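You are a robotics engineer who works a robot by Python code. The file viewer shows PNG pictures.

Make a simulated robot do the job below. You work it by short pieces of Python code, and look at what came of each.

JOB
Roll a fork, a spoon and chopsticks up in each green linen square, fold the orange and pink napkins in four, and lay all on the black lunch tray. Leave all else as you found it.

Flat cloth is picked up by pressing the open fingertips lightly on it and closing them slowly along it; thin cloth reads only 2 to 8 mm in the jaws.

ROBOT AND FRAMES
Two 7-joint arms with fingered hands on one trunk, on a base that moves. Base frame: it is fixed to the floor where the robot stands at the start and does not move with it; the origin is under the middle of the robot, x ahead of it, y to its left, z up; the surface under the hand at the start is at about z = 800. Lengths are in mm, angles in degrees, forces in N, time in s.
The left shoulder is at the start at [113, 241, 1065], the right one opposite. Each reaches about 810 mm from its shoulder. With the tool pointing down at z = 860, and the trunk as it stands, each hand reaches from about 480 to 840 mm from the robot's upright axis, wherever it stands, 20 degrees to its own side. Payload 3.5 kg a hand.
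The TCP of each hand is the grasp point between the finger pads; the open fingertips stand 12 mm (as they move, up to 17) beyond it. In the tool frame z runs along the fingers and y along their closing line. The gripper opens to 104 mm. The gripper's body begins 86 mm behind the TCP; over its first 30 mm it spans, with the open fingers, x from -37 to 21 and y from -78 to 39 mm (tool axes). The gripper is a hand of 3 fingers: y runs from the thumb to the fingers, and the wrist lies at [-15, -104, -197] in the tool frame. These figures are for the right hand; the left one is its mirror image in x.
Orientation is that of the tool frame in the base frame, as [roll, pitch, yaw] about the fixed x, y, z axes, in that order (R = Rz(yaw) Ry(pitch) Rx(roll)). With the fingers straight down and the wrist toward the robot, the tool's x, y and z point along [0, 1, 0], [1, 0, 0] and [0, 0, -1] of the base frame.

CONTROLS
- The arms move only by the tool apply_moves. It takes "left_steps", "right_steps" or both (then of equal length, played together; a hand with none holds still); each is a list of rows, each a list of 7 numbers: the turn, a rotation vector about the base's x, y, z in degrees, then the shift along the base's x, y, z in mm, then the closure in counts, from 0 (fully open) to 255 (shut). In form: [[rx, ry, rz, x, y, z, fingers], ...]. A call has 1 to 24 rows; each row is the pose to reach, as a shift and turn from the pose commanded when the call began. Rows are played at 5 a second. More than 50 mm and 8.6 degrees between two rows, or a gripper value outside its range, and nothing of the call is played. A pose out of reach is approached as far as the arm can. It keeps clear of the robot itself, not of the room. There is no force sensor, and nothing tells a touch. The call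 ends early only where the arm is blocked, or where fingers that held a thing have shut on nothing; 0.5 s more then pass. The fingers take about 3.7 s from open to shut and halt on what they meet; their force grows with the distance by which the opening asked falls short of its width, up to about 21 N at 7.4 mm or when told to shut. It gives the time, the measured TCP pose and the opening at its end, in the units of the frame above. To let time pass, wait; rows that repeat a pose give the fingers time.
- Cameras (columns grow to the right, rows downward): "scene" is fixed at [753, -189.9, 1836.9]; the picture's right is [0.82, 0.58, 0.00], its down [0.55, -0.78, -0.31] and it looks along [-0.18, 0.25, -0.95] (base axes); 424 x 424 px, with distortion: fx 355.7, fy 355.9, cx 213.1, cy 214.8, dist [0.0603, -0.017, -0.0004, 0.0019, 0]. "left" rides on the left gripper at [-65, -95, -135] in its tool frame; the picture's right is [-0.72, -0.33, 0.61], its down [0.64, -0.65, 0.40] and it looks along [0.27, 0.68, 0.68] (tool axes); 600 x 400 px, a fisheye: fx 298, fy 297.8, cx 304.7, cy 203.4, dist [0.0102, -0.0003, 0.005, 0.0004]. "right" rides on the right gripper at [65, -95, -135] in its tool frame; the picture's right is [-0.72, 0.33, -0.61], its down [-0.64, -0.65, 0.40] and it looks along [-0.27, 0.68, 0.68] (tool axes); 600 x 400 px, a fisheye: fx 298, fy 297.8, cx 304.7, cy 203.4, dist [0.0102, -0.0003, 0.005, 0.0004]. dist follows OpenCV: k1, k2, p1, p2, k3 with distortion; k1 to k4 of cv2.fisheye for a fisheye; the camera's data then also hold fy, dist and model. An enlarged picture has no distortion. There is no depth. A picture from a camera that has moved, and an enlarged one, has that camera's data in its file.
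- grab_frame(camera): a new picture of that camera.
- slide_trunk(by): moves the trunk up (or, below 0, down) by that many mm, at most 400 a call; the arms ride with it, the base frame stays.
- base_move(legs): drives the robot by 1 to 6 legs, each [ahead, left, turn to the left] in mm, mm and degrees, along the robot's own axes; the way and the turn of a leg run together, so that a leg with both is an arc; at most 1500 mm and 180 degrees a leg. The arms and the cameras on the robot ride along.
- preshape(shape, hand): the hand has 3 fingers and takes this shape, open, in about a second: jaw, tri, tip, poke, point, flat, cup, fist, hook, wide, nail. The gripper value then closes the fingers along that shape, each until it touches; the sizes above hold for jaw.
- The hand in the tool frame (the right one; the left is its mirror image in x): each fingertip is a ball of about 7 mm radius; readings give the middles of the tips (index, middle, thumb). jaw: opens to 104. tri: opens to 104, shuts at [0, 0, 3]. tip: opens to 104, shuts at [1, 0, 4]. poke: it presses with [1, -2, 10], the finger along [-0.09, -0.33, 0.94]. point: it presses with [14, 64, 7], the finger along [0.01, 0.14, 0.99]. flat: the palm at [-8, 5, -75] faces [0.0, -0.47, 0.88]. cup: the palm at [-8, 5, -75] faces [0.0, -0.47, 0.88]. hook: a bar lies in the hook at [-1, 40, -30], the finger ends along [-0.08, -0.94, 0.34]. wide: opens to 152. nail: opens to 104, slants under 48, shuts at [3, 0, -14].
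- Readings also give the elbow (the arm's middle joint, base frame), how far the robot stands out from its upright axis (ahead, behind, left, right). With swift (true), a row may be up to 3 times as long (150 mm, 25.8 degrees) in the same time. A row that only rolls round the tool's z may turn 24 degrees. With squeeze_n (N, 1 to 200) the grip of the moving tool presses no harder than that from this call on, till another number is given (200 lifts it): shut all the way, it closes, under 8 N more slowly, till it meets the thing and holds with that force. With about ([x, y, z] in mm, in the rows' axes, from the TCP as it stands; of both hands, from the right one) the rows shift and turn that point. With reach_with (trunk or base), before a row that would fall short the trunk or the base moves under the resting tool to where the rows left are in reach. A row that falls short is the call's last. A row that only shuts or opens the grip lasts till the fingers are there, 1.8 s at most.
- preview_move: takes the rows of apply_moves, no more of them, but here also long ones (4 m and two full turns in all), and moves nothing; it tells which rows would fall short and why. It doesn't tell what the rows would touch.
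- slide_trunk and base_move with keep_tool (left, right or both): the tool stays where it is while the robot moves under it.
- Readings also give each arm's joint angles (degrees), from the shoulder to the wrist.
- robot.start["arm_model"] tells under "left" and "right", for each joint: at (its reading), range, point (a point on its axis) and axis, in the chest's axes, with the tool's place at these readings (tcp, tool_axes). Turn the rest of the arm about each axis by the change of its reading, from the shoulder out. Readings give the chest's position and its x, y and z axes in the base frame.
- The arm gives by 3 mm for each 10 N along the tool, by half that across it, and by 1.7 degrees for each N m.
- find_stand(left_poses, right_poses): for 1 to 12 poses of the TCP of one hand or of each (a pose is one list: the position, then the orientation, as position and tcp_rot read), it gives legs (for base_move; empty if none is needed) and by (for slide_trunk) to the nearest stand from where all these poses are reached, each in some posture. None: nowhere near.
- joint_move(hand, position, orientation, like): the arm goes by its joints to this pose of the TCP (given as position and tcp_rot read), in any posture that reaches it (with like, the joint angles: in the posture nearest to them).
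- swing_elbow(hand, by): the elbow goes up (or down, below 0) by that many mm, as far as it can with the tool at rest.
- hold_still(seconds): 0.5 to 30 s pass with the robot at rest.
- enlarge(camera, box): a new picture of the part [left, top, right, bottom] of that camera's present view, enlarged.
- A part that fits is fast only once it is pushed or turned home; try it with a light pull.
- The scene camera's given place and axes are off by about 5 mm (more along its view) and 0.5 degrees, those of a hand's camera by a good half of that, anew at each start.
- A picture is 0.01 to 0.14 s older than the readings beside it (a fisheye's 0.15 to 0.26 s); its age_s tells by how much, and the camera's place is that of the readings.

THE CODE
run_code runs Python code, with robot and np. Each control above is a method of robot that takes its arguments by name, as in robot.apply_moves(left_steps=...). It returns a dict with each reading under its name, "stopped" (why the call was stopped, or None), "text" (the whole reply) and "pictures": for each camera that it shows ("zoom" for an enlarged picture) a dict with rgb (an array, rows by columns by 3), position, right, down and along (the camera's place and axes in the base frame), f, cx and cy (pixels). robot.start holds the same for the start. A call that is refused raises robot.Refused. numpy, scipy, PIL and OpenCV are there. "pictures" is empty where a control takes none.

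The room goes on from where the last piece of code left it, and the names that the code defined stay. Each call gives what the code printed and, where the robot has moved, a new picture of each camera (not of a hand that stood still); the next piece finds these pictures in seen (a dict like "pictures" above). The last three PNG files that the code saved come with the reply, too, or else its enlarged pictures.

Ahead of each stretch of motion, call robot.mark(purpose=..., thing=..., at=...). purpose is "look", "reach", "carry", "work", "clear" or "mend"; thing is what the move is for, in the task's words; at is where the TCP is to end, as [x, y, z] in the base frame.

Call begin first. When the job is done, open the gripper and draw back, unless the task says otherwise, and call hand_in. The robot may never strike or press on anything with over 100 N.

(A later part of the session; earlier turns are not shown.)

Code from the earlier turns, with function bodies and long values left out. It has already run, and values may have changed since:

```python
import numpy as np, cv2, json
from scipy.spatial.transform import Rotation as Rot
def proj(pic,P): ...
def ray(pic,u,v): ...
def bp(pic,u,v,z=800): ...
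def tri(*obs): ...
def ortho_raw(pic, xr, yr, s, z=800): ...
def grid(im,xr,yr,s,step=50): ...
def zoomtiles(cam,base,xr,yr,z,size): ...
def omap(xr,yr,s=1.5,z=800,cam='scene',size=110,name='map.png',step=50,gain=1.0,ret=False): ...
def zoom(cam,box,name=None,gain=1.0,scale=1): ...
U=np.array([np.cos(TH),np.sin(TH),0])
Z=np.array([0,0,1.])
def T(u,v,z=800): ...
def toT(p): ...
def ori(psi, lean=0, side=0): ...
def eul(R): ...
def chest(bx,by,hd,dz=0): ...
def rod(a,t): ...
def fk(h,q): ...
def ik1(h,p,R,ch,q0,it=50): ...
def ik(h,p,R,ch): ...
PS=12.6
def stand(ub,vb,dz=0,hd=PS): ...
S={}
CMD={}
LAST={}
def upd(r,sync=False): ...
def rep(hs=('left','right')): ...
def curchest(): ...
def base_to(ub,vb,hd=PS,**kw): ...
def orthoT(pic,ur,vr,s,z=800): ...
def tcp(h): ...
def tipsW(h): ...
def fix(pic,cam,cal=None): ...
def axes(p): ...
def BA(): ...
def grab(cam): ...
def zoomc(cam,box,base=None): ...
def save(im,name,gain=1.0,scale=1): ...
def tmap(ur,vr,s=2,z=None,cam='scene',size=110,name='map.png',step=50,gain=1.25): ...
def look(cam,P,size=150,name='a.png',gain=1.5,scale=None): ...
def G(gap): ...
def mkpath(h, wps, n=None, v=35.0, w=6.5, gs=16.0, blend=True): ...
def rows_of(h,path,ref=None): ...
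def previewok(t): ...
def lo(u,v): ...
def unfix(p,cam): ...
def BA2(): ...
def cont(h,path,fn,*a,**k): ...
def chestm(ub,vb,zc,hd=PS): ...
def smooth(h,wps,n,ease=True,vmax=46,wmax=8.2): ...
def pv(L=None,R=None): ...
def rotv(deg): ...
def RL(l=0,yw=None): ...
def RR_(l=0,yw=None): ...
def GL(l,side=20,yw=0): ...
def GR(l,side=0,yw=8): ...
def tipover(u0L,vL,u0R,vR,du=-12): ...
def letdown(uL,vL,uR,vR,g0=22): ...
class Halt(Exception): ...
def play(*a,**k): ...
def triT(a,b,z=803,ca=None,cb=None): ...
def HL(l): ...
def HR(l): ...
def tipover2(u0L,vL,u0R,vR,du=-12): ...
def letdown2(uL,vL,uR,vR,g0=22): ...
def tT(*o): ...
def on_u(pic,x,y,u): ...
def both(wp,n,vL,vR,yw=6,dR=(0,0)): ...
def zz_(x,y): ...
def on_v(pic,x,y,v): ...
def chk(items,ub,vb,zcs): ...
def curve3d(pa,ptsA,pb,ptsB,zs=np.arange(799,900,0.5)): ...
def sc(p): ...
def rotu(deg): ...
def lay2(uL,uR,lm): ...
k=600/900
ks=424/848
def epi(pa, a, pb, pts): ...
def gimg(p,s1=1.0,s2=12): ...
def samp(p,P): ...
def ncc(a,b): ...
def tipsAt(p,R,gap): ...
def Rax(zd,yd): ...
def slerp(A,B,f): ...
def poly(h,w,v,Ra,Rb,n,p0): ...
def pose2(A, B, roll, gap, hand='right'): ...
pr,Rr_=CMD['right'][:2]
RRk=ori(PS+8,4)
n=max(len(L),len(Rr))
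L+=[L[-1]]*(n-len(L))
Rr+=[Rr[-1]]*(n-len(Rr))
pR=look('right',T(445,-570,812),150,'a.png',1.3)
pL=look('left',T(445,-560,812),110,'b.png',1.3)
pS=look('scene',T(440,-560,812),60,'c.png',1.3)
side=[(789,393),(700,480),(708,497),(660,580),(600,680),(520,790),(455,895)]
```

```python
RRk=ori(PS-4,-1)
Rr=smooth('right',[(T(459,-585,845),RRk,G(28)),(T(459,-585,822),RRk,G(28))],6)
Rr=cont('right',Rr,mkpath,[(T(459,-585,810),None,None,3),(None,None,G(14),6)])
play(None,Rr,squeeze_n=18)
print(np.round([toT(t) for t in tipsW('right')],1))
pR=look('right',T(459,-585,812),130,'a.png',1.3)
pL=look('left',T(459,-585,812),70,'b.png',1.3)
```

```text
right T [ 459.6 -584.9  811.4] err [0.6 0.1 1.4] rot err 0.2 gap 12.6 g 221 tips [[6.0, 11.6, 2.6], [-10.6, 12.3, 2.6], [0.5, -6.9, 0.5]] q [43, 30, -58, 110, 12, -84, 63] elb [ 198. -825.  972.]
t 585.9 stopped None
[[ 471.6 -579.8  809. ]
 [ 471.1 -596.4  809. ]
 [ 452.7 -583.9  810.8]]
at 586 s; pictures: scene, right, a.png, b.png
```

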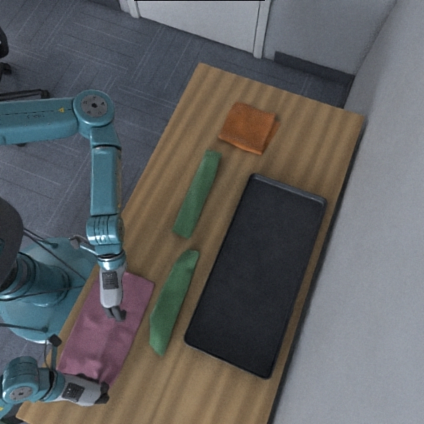

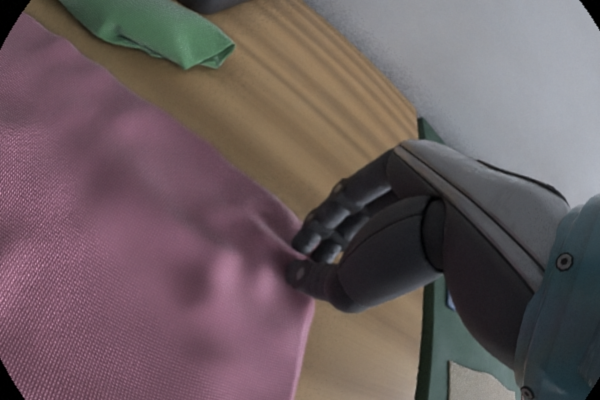

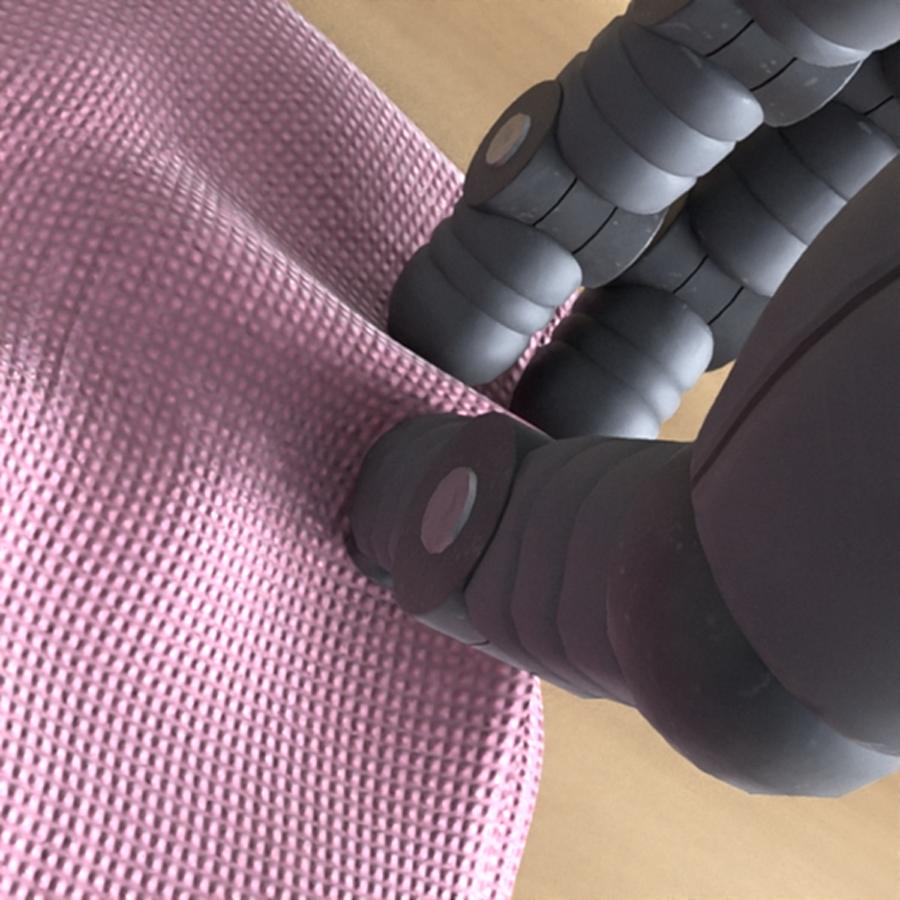

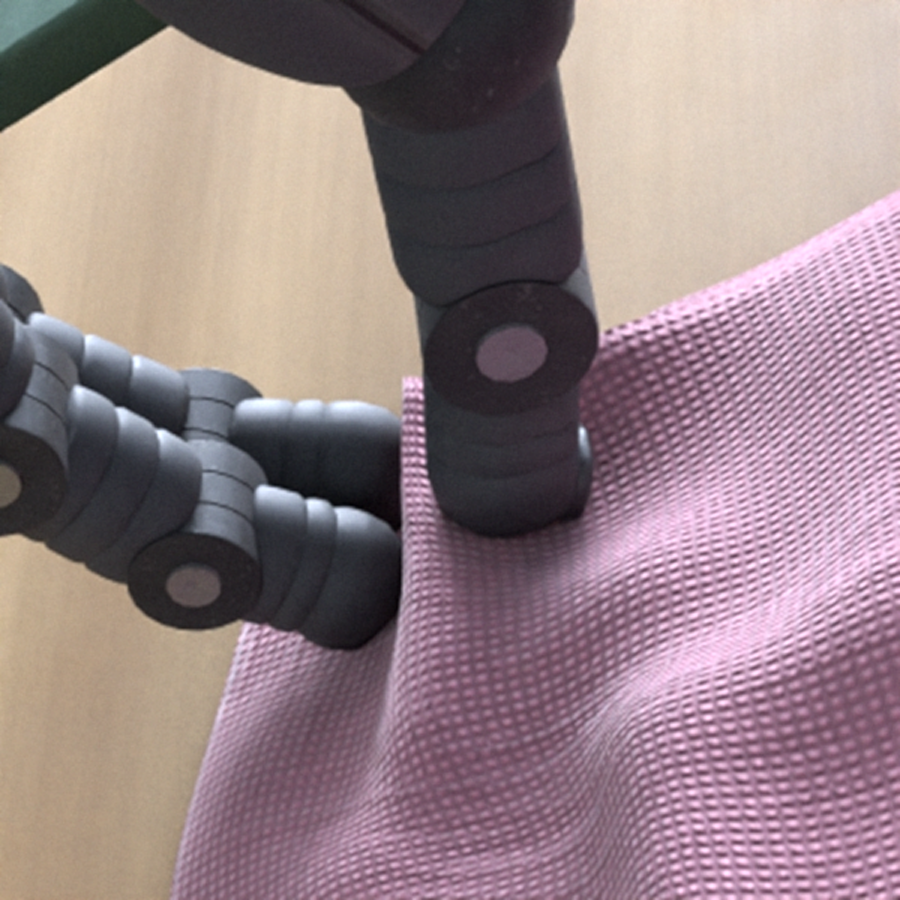

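```python
Rr=mkpath('right',[(T(459,-585,810.5),None,255,4),(None,None,255,1),(T(456,-584,822),None,None,3),(T(448,-582,850),None,None,4)])
try: play(None,Rr,squeeze_n=18)
except Halt: upd(dict(LAST),True); CMD['right'][2]=255
pR=look('right',T(448,-580,830),220,'a.png',1.3)
pL=look('left',T(448,-585,830),110,'b.png',1.3)
```

```text
right T [ 448.6 -582.2  850.1] err [ 0.6 -0.2  0.1] rot err 0.2 gap 6.8 g 255 tips [[7.6, 8.8, 2.6], [-10.0, 6.6, 2.2], [0.1, -3.1, -0.3]] q [46, 31, -57, 116, 15, -91, 64] elb [ 206. -828.  982.]
t 589.1 stopped None
at 589 s; pictures: scene, right, a.png, b.png
```

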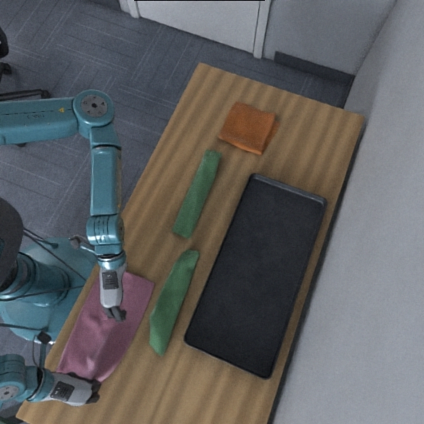

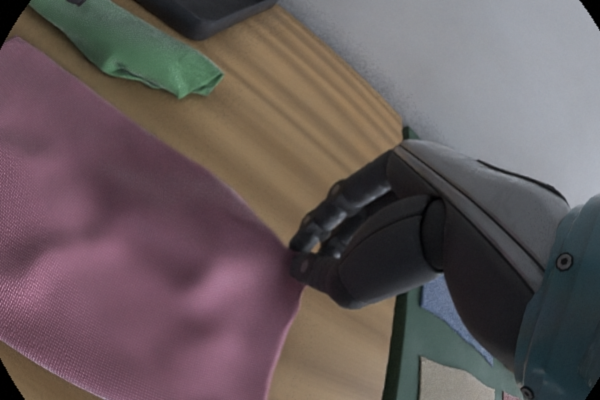

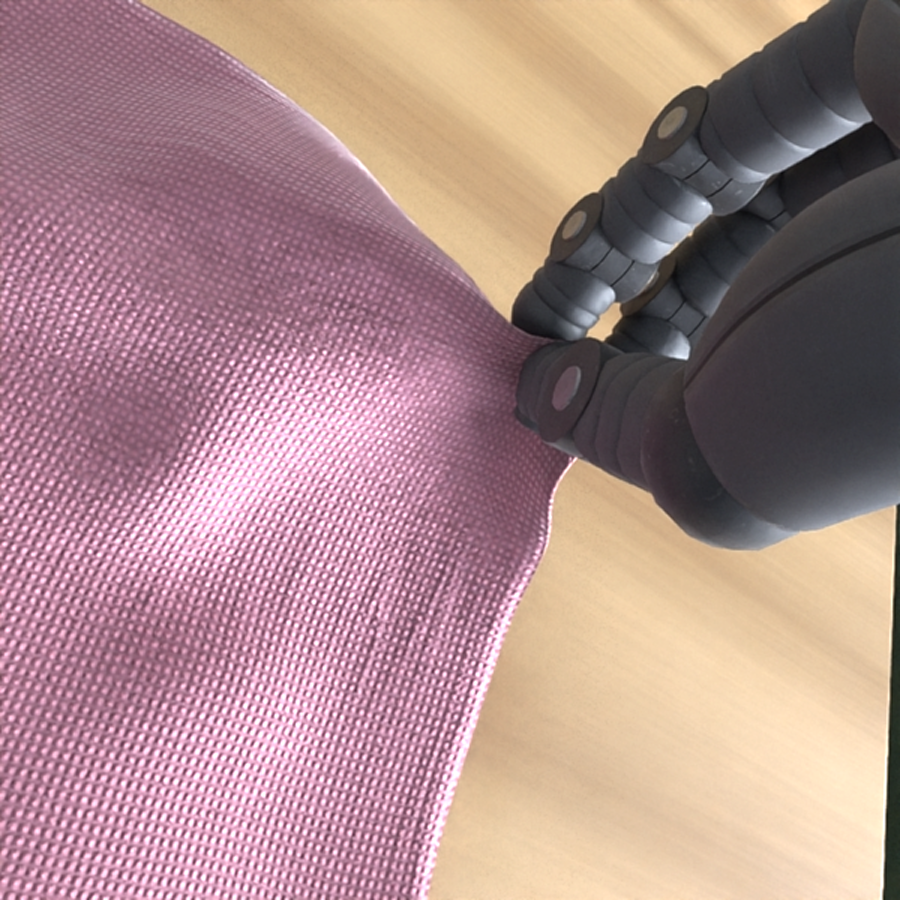

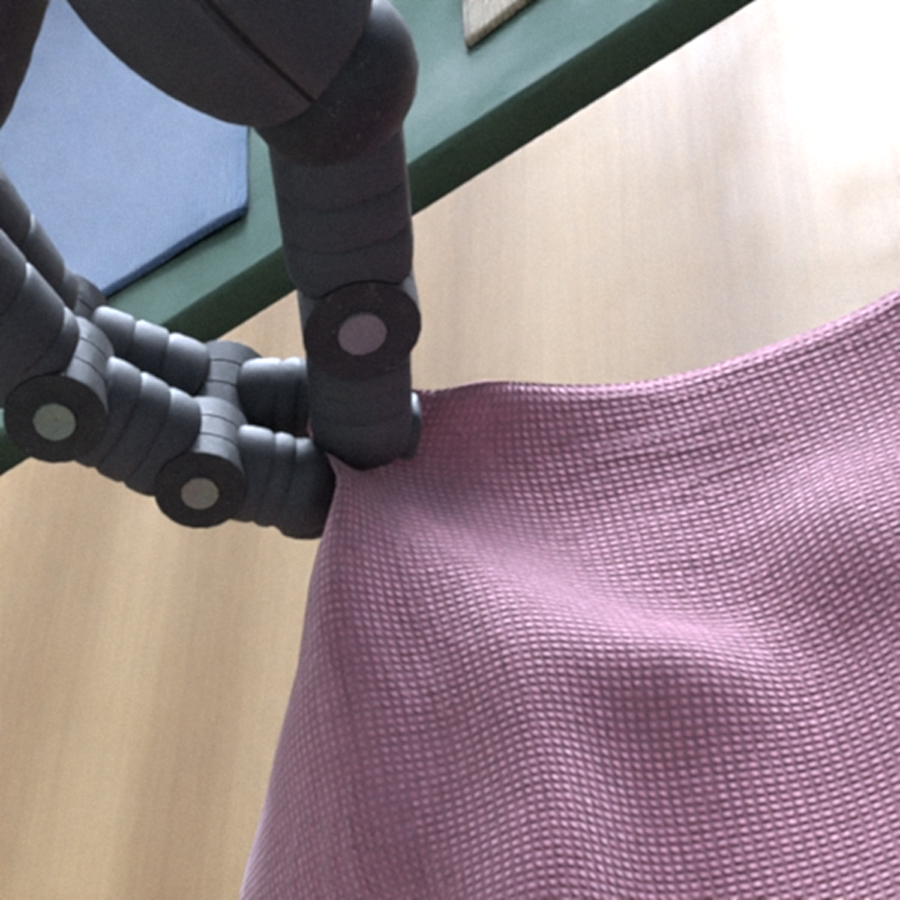

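```python
robot.mark(purpose='mend',thing='open out the pink napkin again',at=[float(x) for x in T(500,-560,1200)])
Rr=smooth('right',[(T(445,-570,950),ori(PS+3,-4),None),(T(500,-560,1090),ori(PS+12,-14),None)],16)
L=smooth('left',[(T(465,-320,950),ori(PS-58,-14),G(36)),(T(500,-290,1000),ori(PS-55,-18),G(34))],16)
pv(L,Rr)
try:
    play(L,Rr)
    r=upd(robot.slide_trunk(by=110),True); rep(); print(S['chest position'],r['stopped'])
except Halt: upd(dict(LAST),True); CMD['right'][2]=255
pL=look('left',T(500,-560,980),300,'a.png',1.7)
pR=look('right',T(500,-560,950),300,'b.png',1.5)
pS=look('scene',T(500,-560,930),100,'c.png',1.4)
```

```text
every row is in reach
left T [ 499.6 -290.  1000.1] err [-0.4  0.   0.1] rot err 0.3 gap 34.2 g 172 tips [[-5.2, 23.9, 4.2], [11.3, 23.1, 4.3], [-0.4, -24.9, 2.8]] q [82, 58, -75, 105, 94, -39, -15] elb [ 206.   30. 1144.]
right T [ 499.7 -560.2 1090.6] err [-0.3 -0.2  0.6] rot err 0.3 gap 6.8 g 255 tips [[7.3, 8.0, 2.7], [-10.0, 6.6, 2.2], [0.1, -3.1, -0.3]] q [72, 27, -43, 119, 36, -100, 46] elb [ 287. -813. 1082.]
t 592.8 stopped None
left T [ 500.4 -289.7 1109.3] err [0. 0. 0.] rot err 0.0 gap 34.6 g 172 tips [[-5.2, 23.9, 4.2], [11.3, 23.1, 4.3], [-0.4, -24.9, 2.8]] q [59, 47, -46, 98, 85, -56, -20] elb [ 194.   -7. 1186.]
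right T [ 501.1 -560.6 1199.4] err [0. 0. 0.] rot err 0.0 gap 6.8 g 255 tips [[7.3, 8.0, 2.7], [-10.0, 6.6, 2.2], [0.1, -3.1, -0.3]] q [62, 20, -35, 112, 29, -100, 35] elb [ 261. -779. 1167.]
t 595.1 stopped None
[81.0, -445.2, 1299.1] None
at 599 s; pictures: scene, right, left, a.png, b.png, c.png
```

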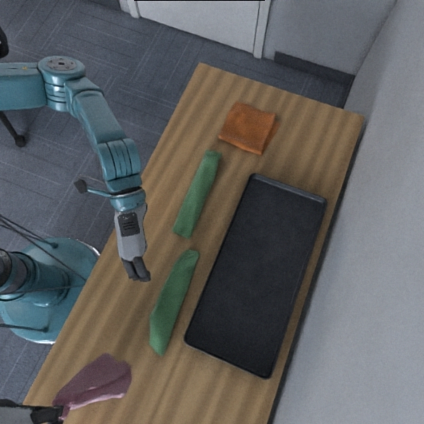

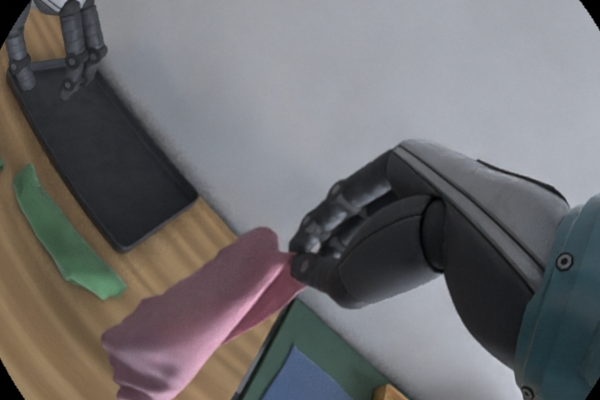

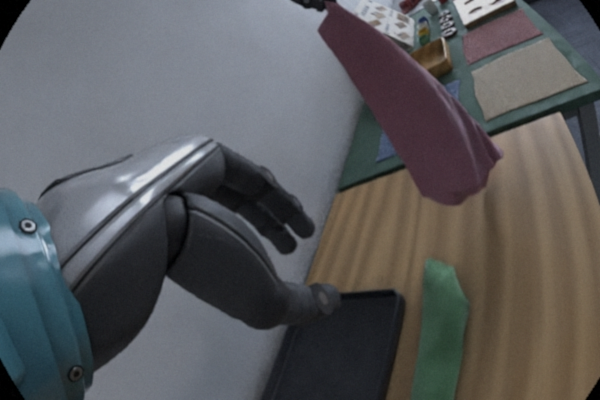

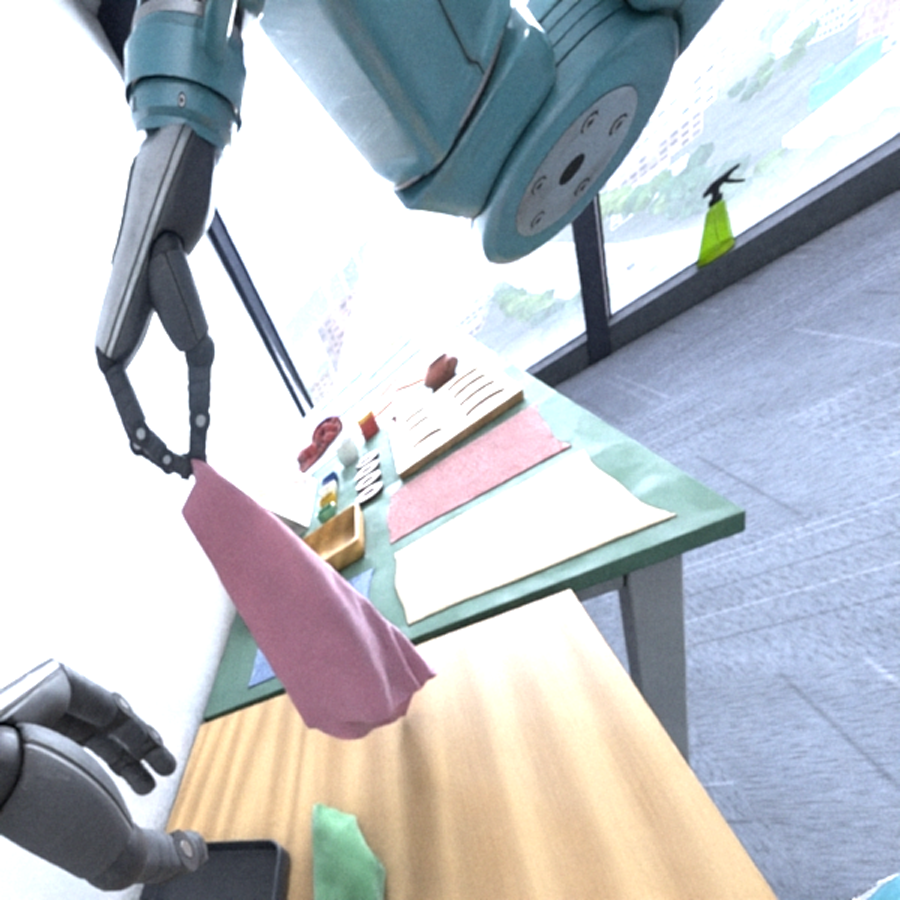

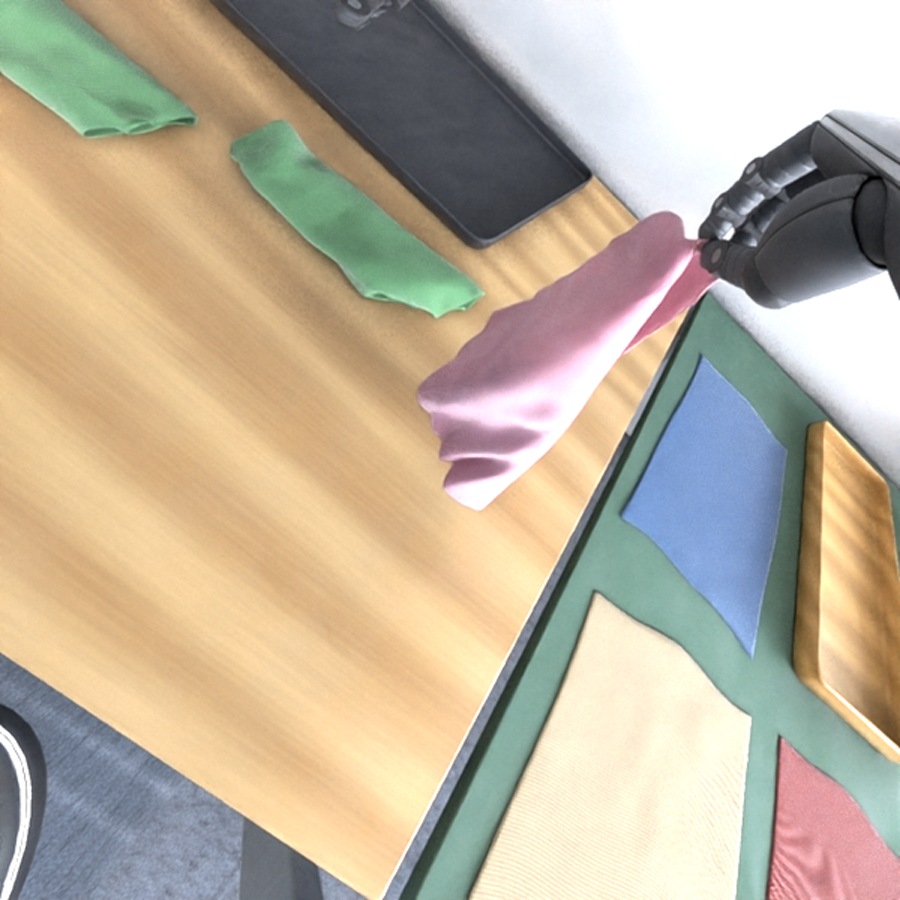

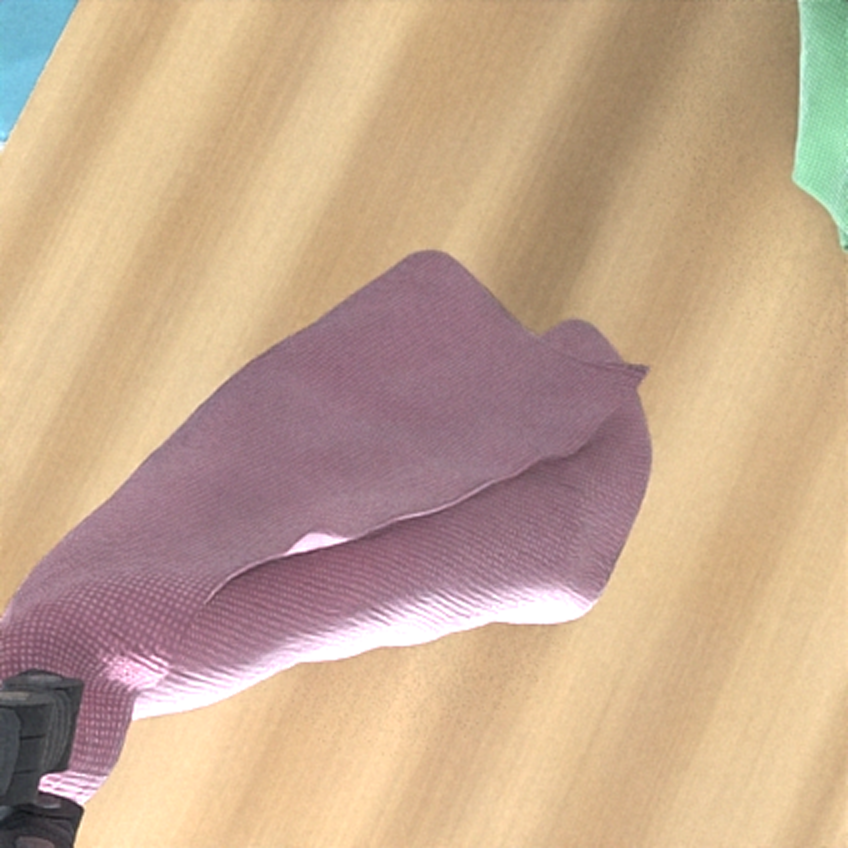

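```python
P0,e=tri((pL,308*k,727*k),(pS,648*ks,368*ks)); print(np.round(toT(P0),1),e)
pL2=look('left',P0+15*Z,90,'a.png',2.0)
pS2=look('scene',P0,40,'b.png',1.6)
pR2=look('right',P0,110,'c.png',1.5)
```

```text
[ 539.2 -500.9  923. ] [1.4, 1.4]
at 599 s; pictures: a.png, b.png, c.png
```

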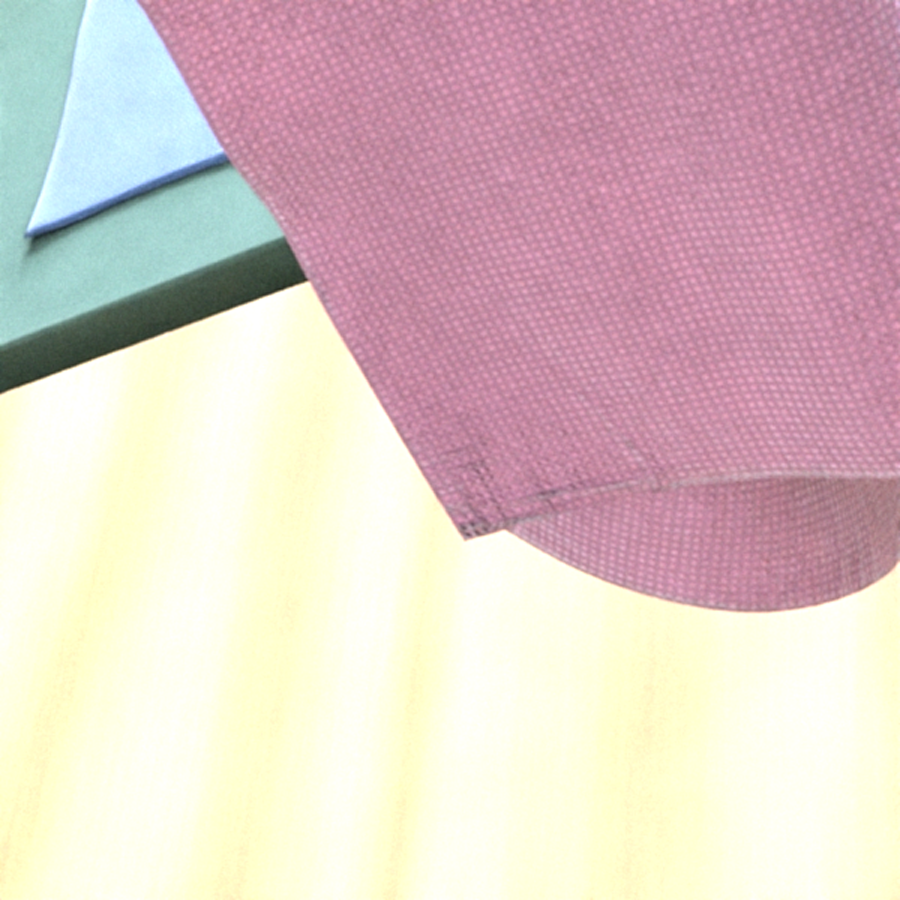

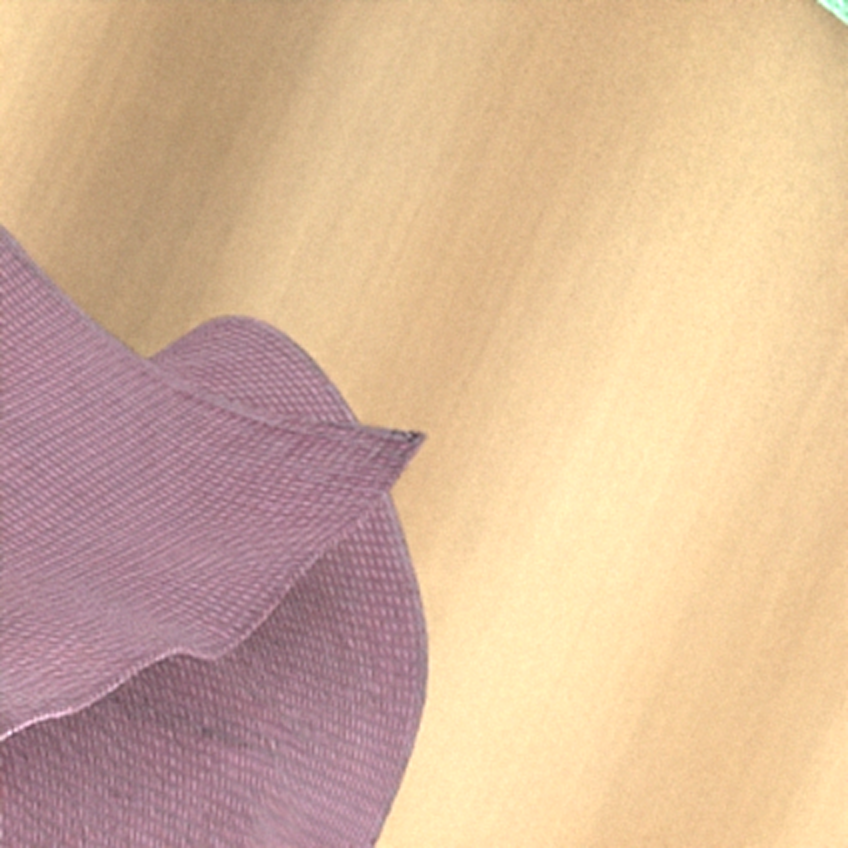

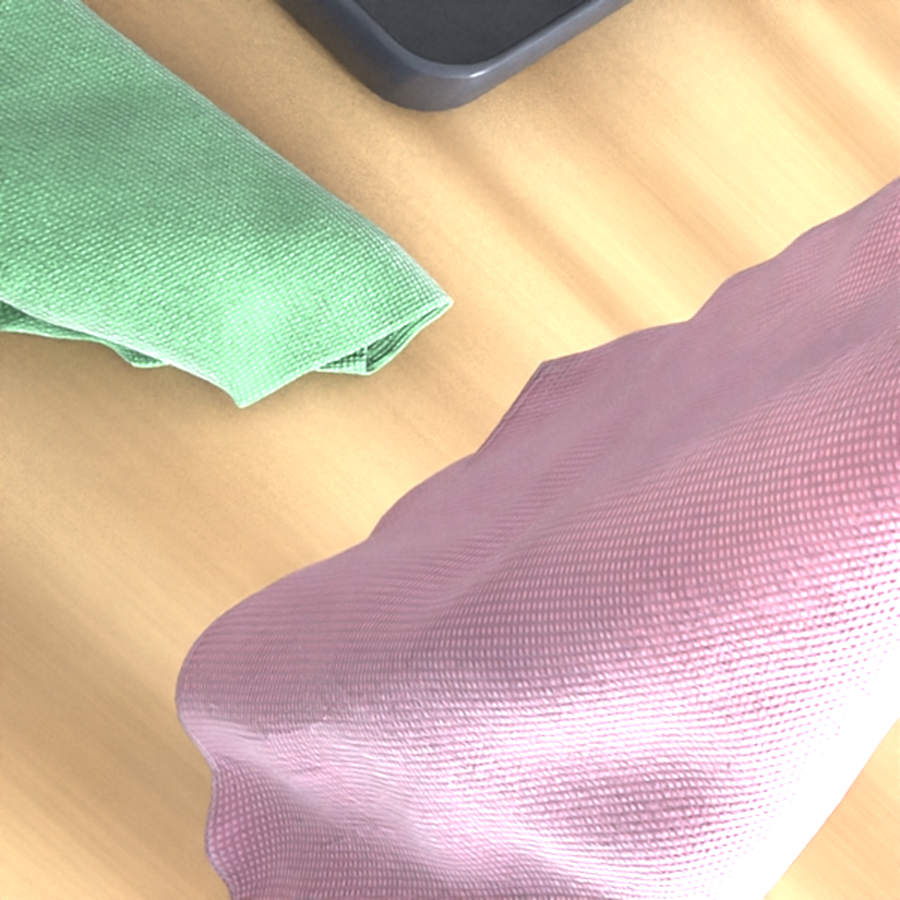

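```python
robot.mark(purpose='reach',thing='second corner of the pink napkin',at=[float(x) for x in T(450,-520,940)])
Rr=smooth('right',[(T(500,-570,1200),ori(PS+12,-14).copy(),None)],1)
Rz_=lambda d: Rot.from_rotvec(np.radians(d)*Z).as_matrix()
Rr=smooth('right',[(T(495,-575,1200),Rz_(78)@CMD['right'][1],None)],15)
L=smooth('left',[(T(455,-420,1000),Rax((0.05,-1,-0.55),(1,0,0)),G(30))],len(Rr))
pv(L,Rr); play(L,Rr)
pL=look('left',T(460,-550,950),220,'a.png',1.8)
pS=look('scene',T(470,-550,930),80,'b.png',1.5)
pR=look('right',T(470,-550,930),200,'c.png',1.5)
```

```text
every row is in reach
left T [ 454.7 -420.7 1001. ] err [-0.3 -0.7  1. ] rot err 0.4 gap 31.7 g 181 tips [[-6.0, 21.2, 3.8], [10.6, 22.6, 4.1], [-0.4, -22.5, 3.1]] q [24, 29, -37, 103, 48, -34, 58] elb [ 117.  -82. 1050.]
right T [ 494.3 -574.7 1200.8] err [-0.7  0.3  0.8] rot err 0.1 gap 3.2 g 255 tips [[5.6, 7.1, 3.5], [-10.0, 6.6, 2.2], [-1.4, -1.8, 2.2]] q [72, 20, -26, 68, 89, -100, -51] elb [ 279. -782. 1217.]
t 602.0 stopped None
at 602 s; pictures: scene, right, left, a.png, b.png, c.png
```

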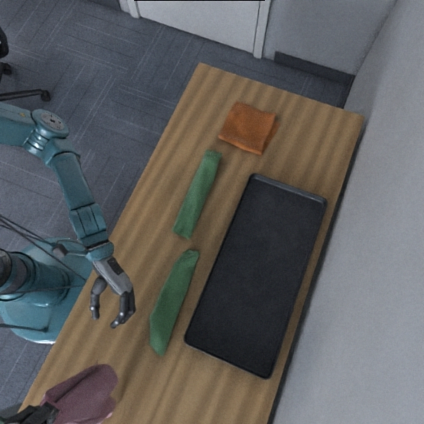

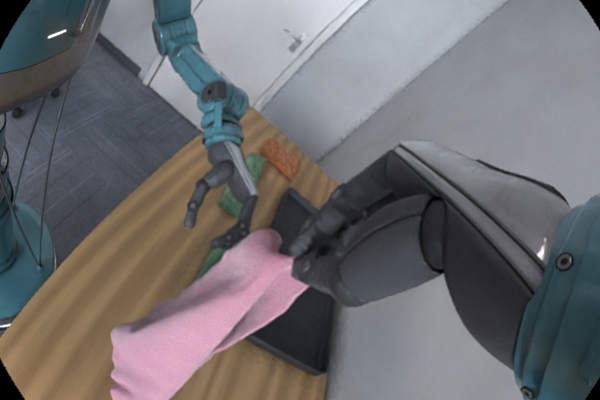

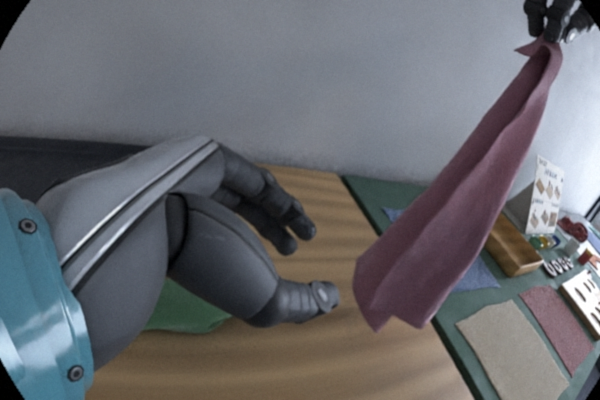

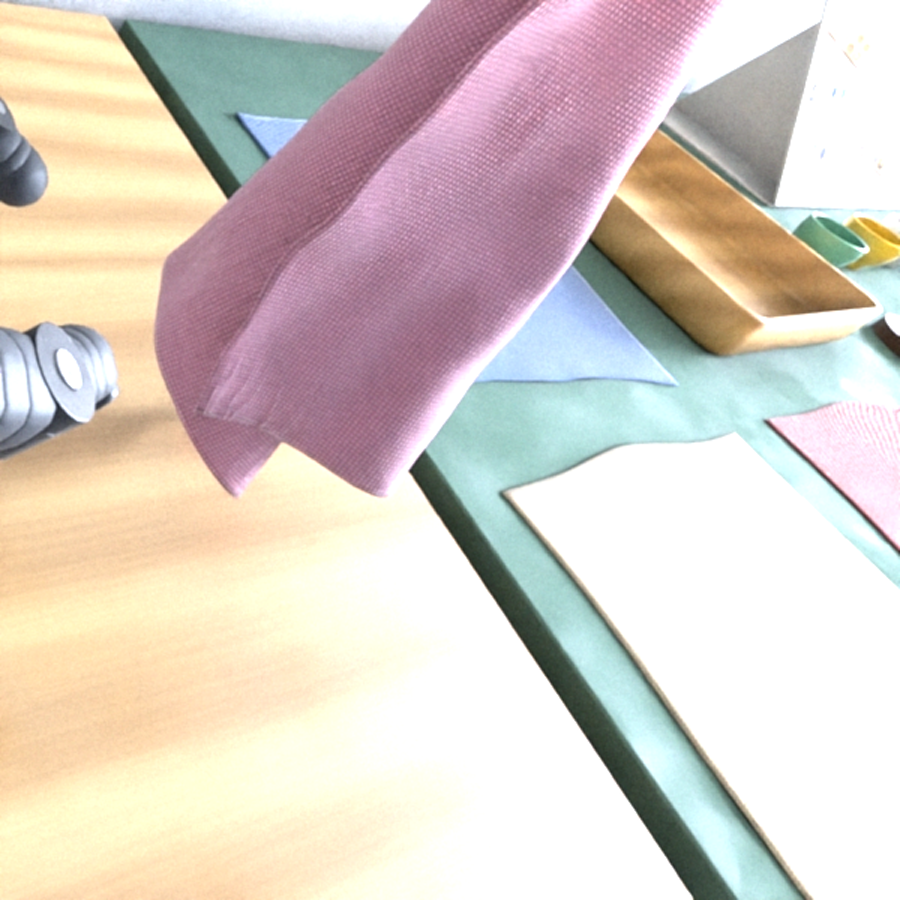

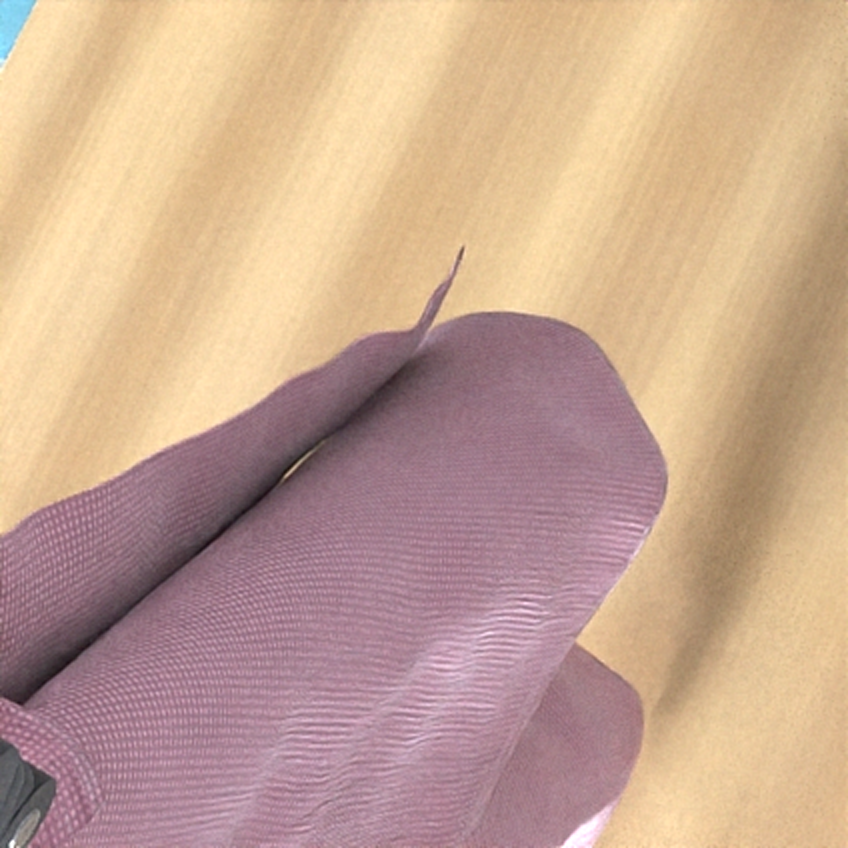

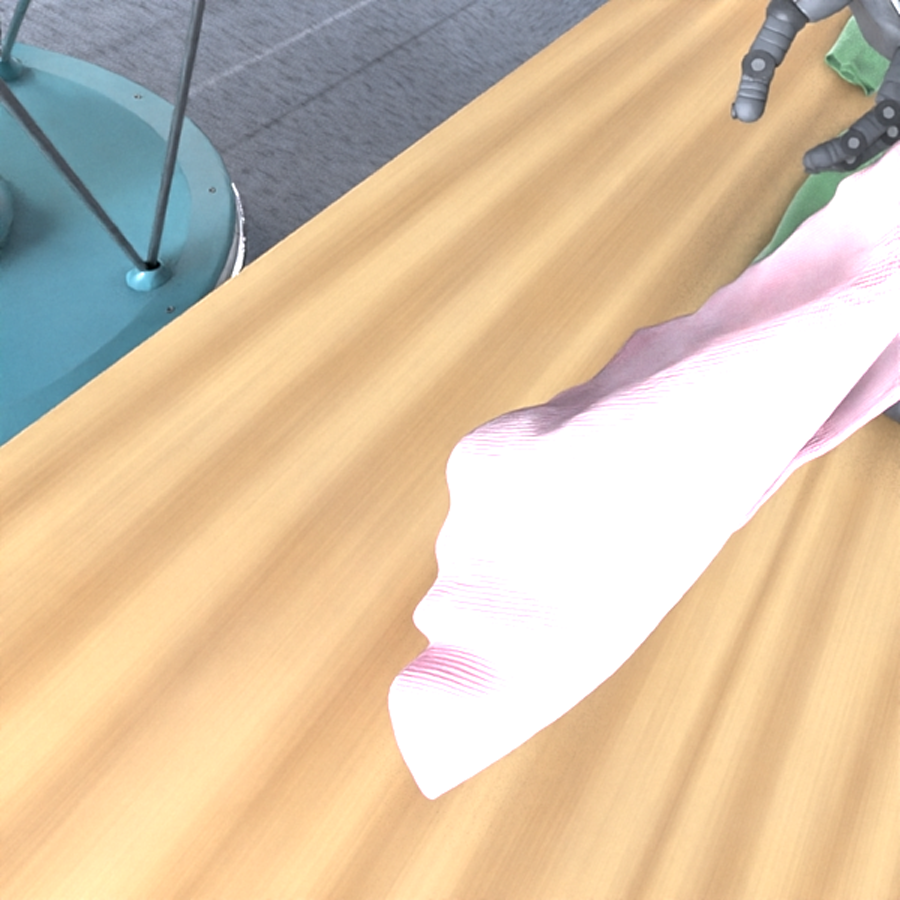

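```python
print('BL',tT((pL,203*k,415*k),(pS,464*ks,246*ks),(pR,638*k,330*k)),tT((pL,203*k,415*k),(pR,638*k,330*k)))
hR=[(638,330),(692,314),(725,285),(760,260),(810,215),(880,160)]
for a in[(215,375),(245,325),(285,265),(340,210)]: print('hem',epi(pL,a,pR,hR)[:2])
bR=[(638,330),(615,355),(592,380),(545,402),(490,420),(455,445)]
for a in[(240,422),(280,441),(330,470),(380,495)]: print('bot',epi(pL,a,pR,bR)[:2])
tmap((420,560),(-580,-480),6,z=930,cam='scene',size=60,name='a.png',step=10,gain=1.6)
```

```text
BL (array([ 459.6, -510.9,  927.4]), [3.2, 2.6, 4.5]) (array([ 460.6, -509.7,  925.9]), [3.5, 3.5])
hem (array([ 463.7, -512.7,  936.2]), 0.1)
hem (array([ 467.7, -515.3,  955.3]), 0.2)
hem (array([ 471.9, -518.8,  977.8]), 0.1)
hem (array([ 472. , -523.4, 1000.9]), 0.0)
bot (array([ 460. , -534.8,  912.6]), 0.1)
bot (array([ 452.2, -546.9,  912.4]), 0.1)
bot (array([ 440.5, -561.2,  911.8]), 0.1)
bot (array([ 432.1, -577.3,  910.1]), 1.3)
at 602 s; pictures: a.png
```

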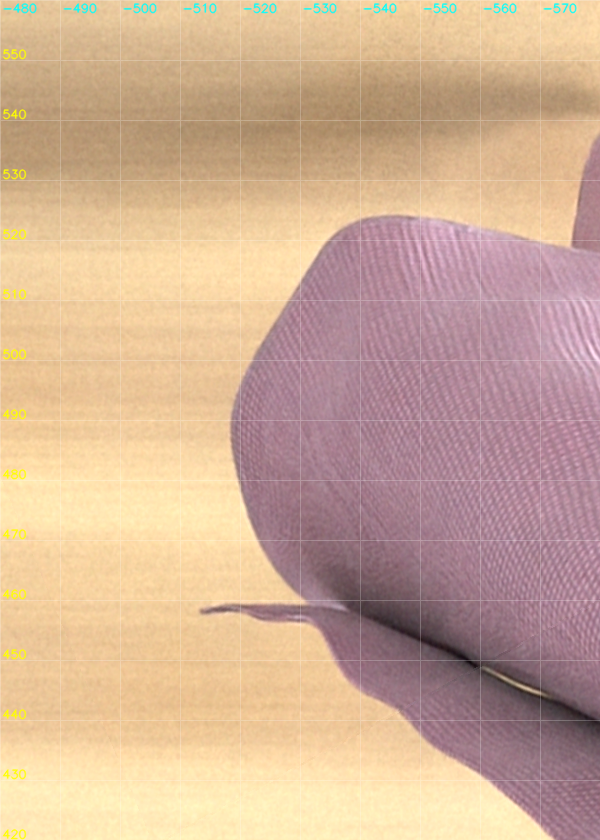

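```python
RP=Rax((-0.05,-1,-0.45),(1,0,-0.15))
L=smooth('left',[(T(455,-480,958),RP,None),(T(454,-523,937),RP,None)],9)
L=cont('left',L,mkpath,[(T(461.5,-523,937),None,255,8),(None,None,255,1)])
pv(L,None); play(L,None,squeeze_n=18)
pL=look('left',T(462,-523,940),150,'a.png',1.8)
pS=look('scene',T(462,-523,940),50,'b.png',1.5)
```

```text
every row is in reach
left T [ 461.  -523.1  937.7] err [-0.5 -0.1  0.7] rot err 0.3 gap 5.0 g 255 tips [[-4.3, 7.7, 2.4], [11.3, 5.6, 1.2], [0.8, -5.4, 1.3]] q [28, 12, -43, 82, 48, -30, 56] elb [ 142. -170. 1033.]
t 608.1 stopped None
at 608 s; pictures: scene, left, a.png, b.png
```

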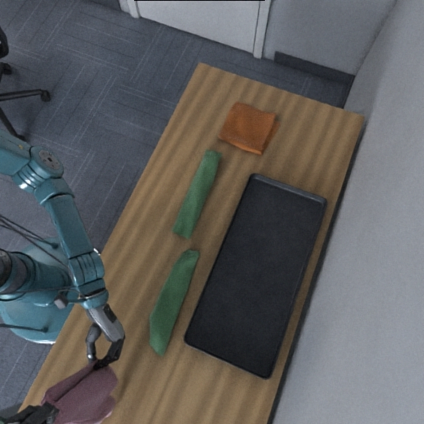

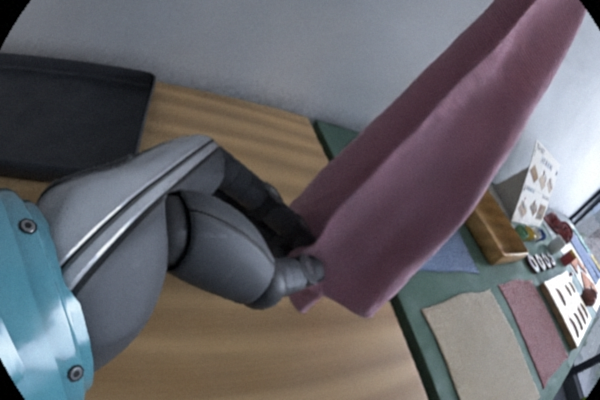

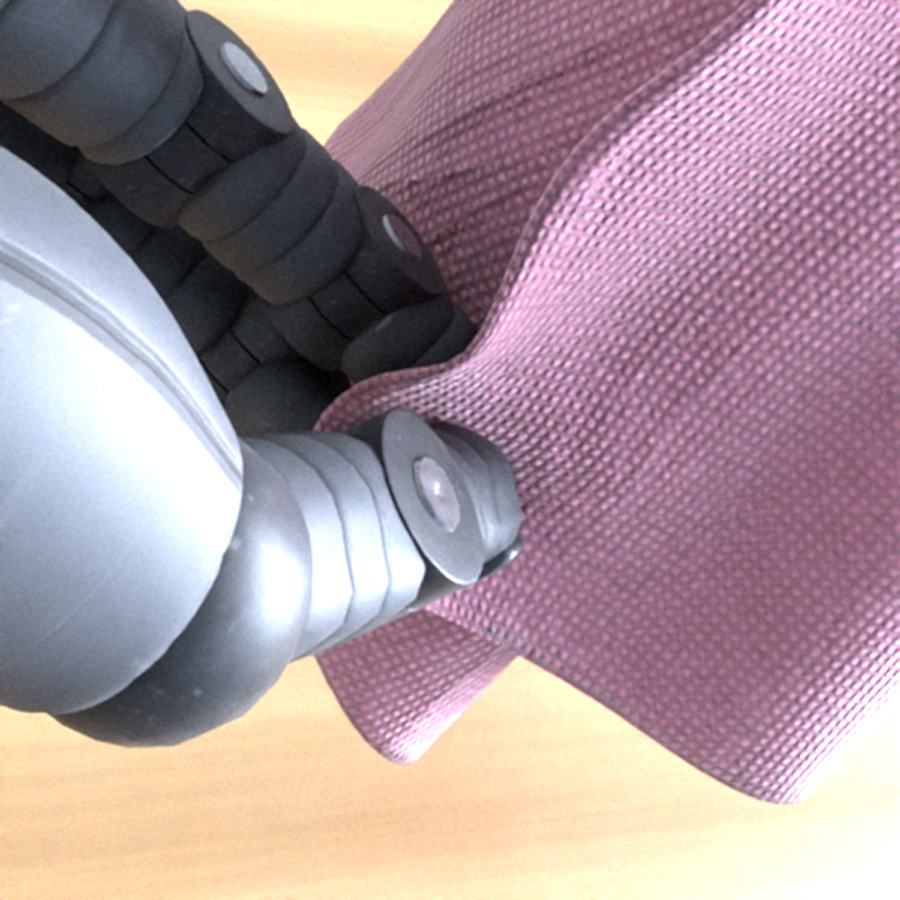

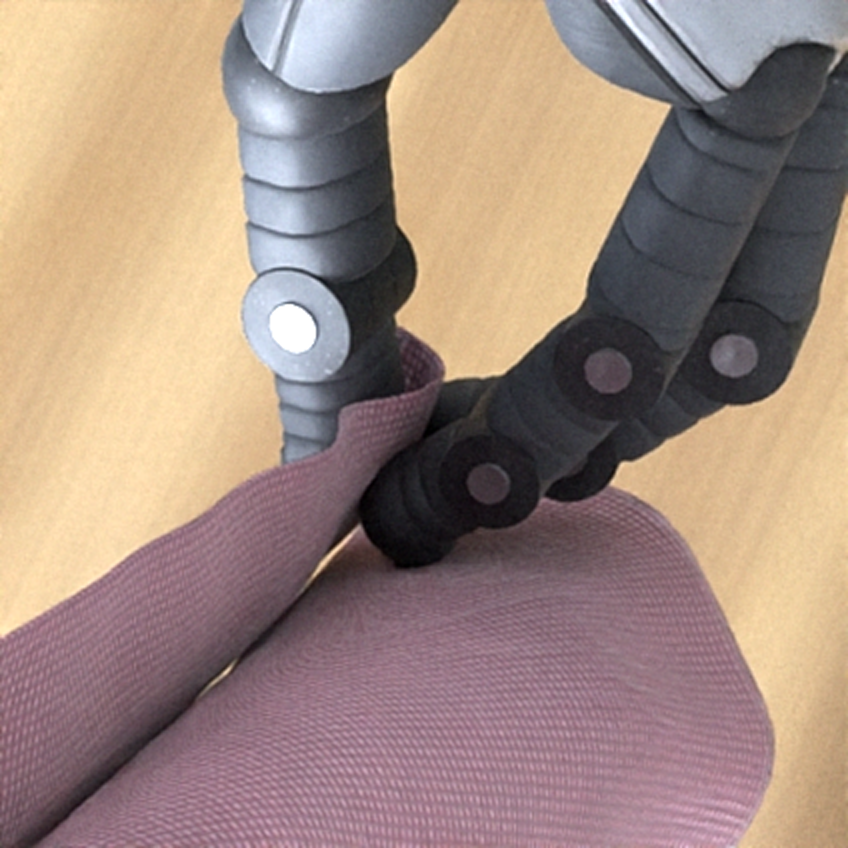

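```python
robot.mark(purpose='work',thing='fold the pink napkin in half',at=[float(x) for x in T(495,-305,1145)])
def swing(pl1,RLe,pr1,RRe,n,dip=14):
    pl0,Rl0=CMD['left'][:2]; pr0,Rr0=CMD['right'][:2]; L=[];Rr=[]
    for i in range(1,n+1):
        f=i/n; f=f*f*(3-2*f)
        m=(pl0+pr0)/2*(1-f)+(pl1+pr1)/2*f
        d0=pl0-pr0; d1=pl1-pr1; d=d0/np.linalg.norm(d0)*(1-f)+d1/np.linalg.norm(d1)*f; d/=np.linalg.norm(d)
        ln=np.linalg.norm(d0)*(1-f)+np.linalg.norm(d1)*f-dip*np.sin(np.pi*f**0.6)
        L.append([m+d*ln/2,slerp(Rl0,RLe,f),255]); Rr.append([m-d*ln/2,slerp(Rr0,RRe,f),255])
    return L,Rr
RLe=Rax((0.1,-0.2,-1),(1,-0.08,0)); RRe=Rax((0.1,0.15,-1),(1,0.1,0))
L,Rr=swing(T(495,-305,1148),RLe,T(495,-567,1138),RRe,19)
pv(L,Rr)
try: play(L,Rr)
except Halt: upd(dict(LAST),True)
pL=look('left',T(495,-450,1000),390,'a.png',1.6)
pR=look('right',T(495,-430,1000),390,'b.png',1.5)
pS=look('scene',T(495,-440,1000),190,'c.png',1.4)
```

```text
every row is in reach
left T [ 494.4 -305.7 1148.7] err [-0.6 -0.7  0.7] rot err 0.5 gap 4.7 g 255 tips [[-4.3, 7.7, 2.4], [11.3, 5.6, 1.2], [0.8, -5.4, 1.3]] q [62, 34, -42, 111, 43, -90, 51] elb [ 232.  -57. 1179.]
right T [ 494.4 -566.1 1138.8] err [-0.6  0.9  0.8] rot err 0.3 gap 2.2 g 255 tips [[8.2, 6.5, 3.4], [-10.0, 5.3, 1.8], [0.6, -1.7, 0.7]] q [56, 22, -35, 110, 31, -97, 43] elb [ 242. -790. 1140.]
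t 612.4 stopped None
at 614 s; pictures: scene, right, left, a.png, b.png, c.png
```

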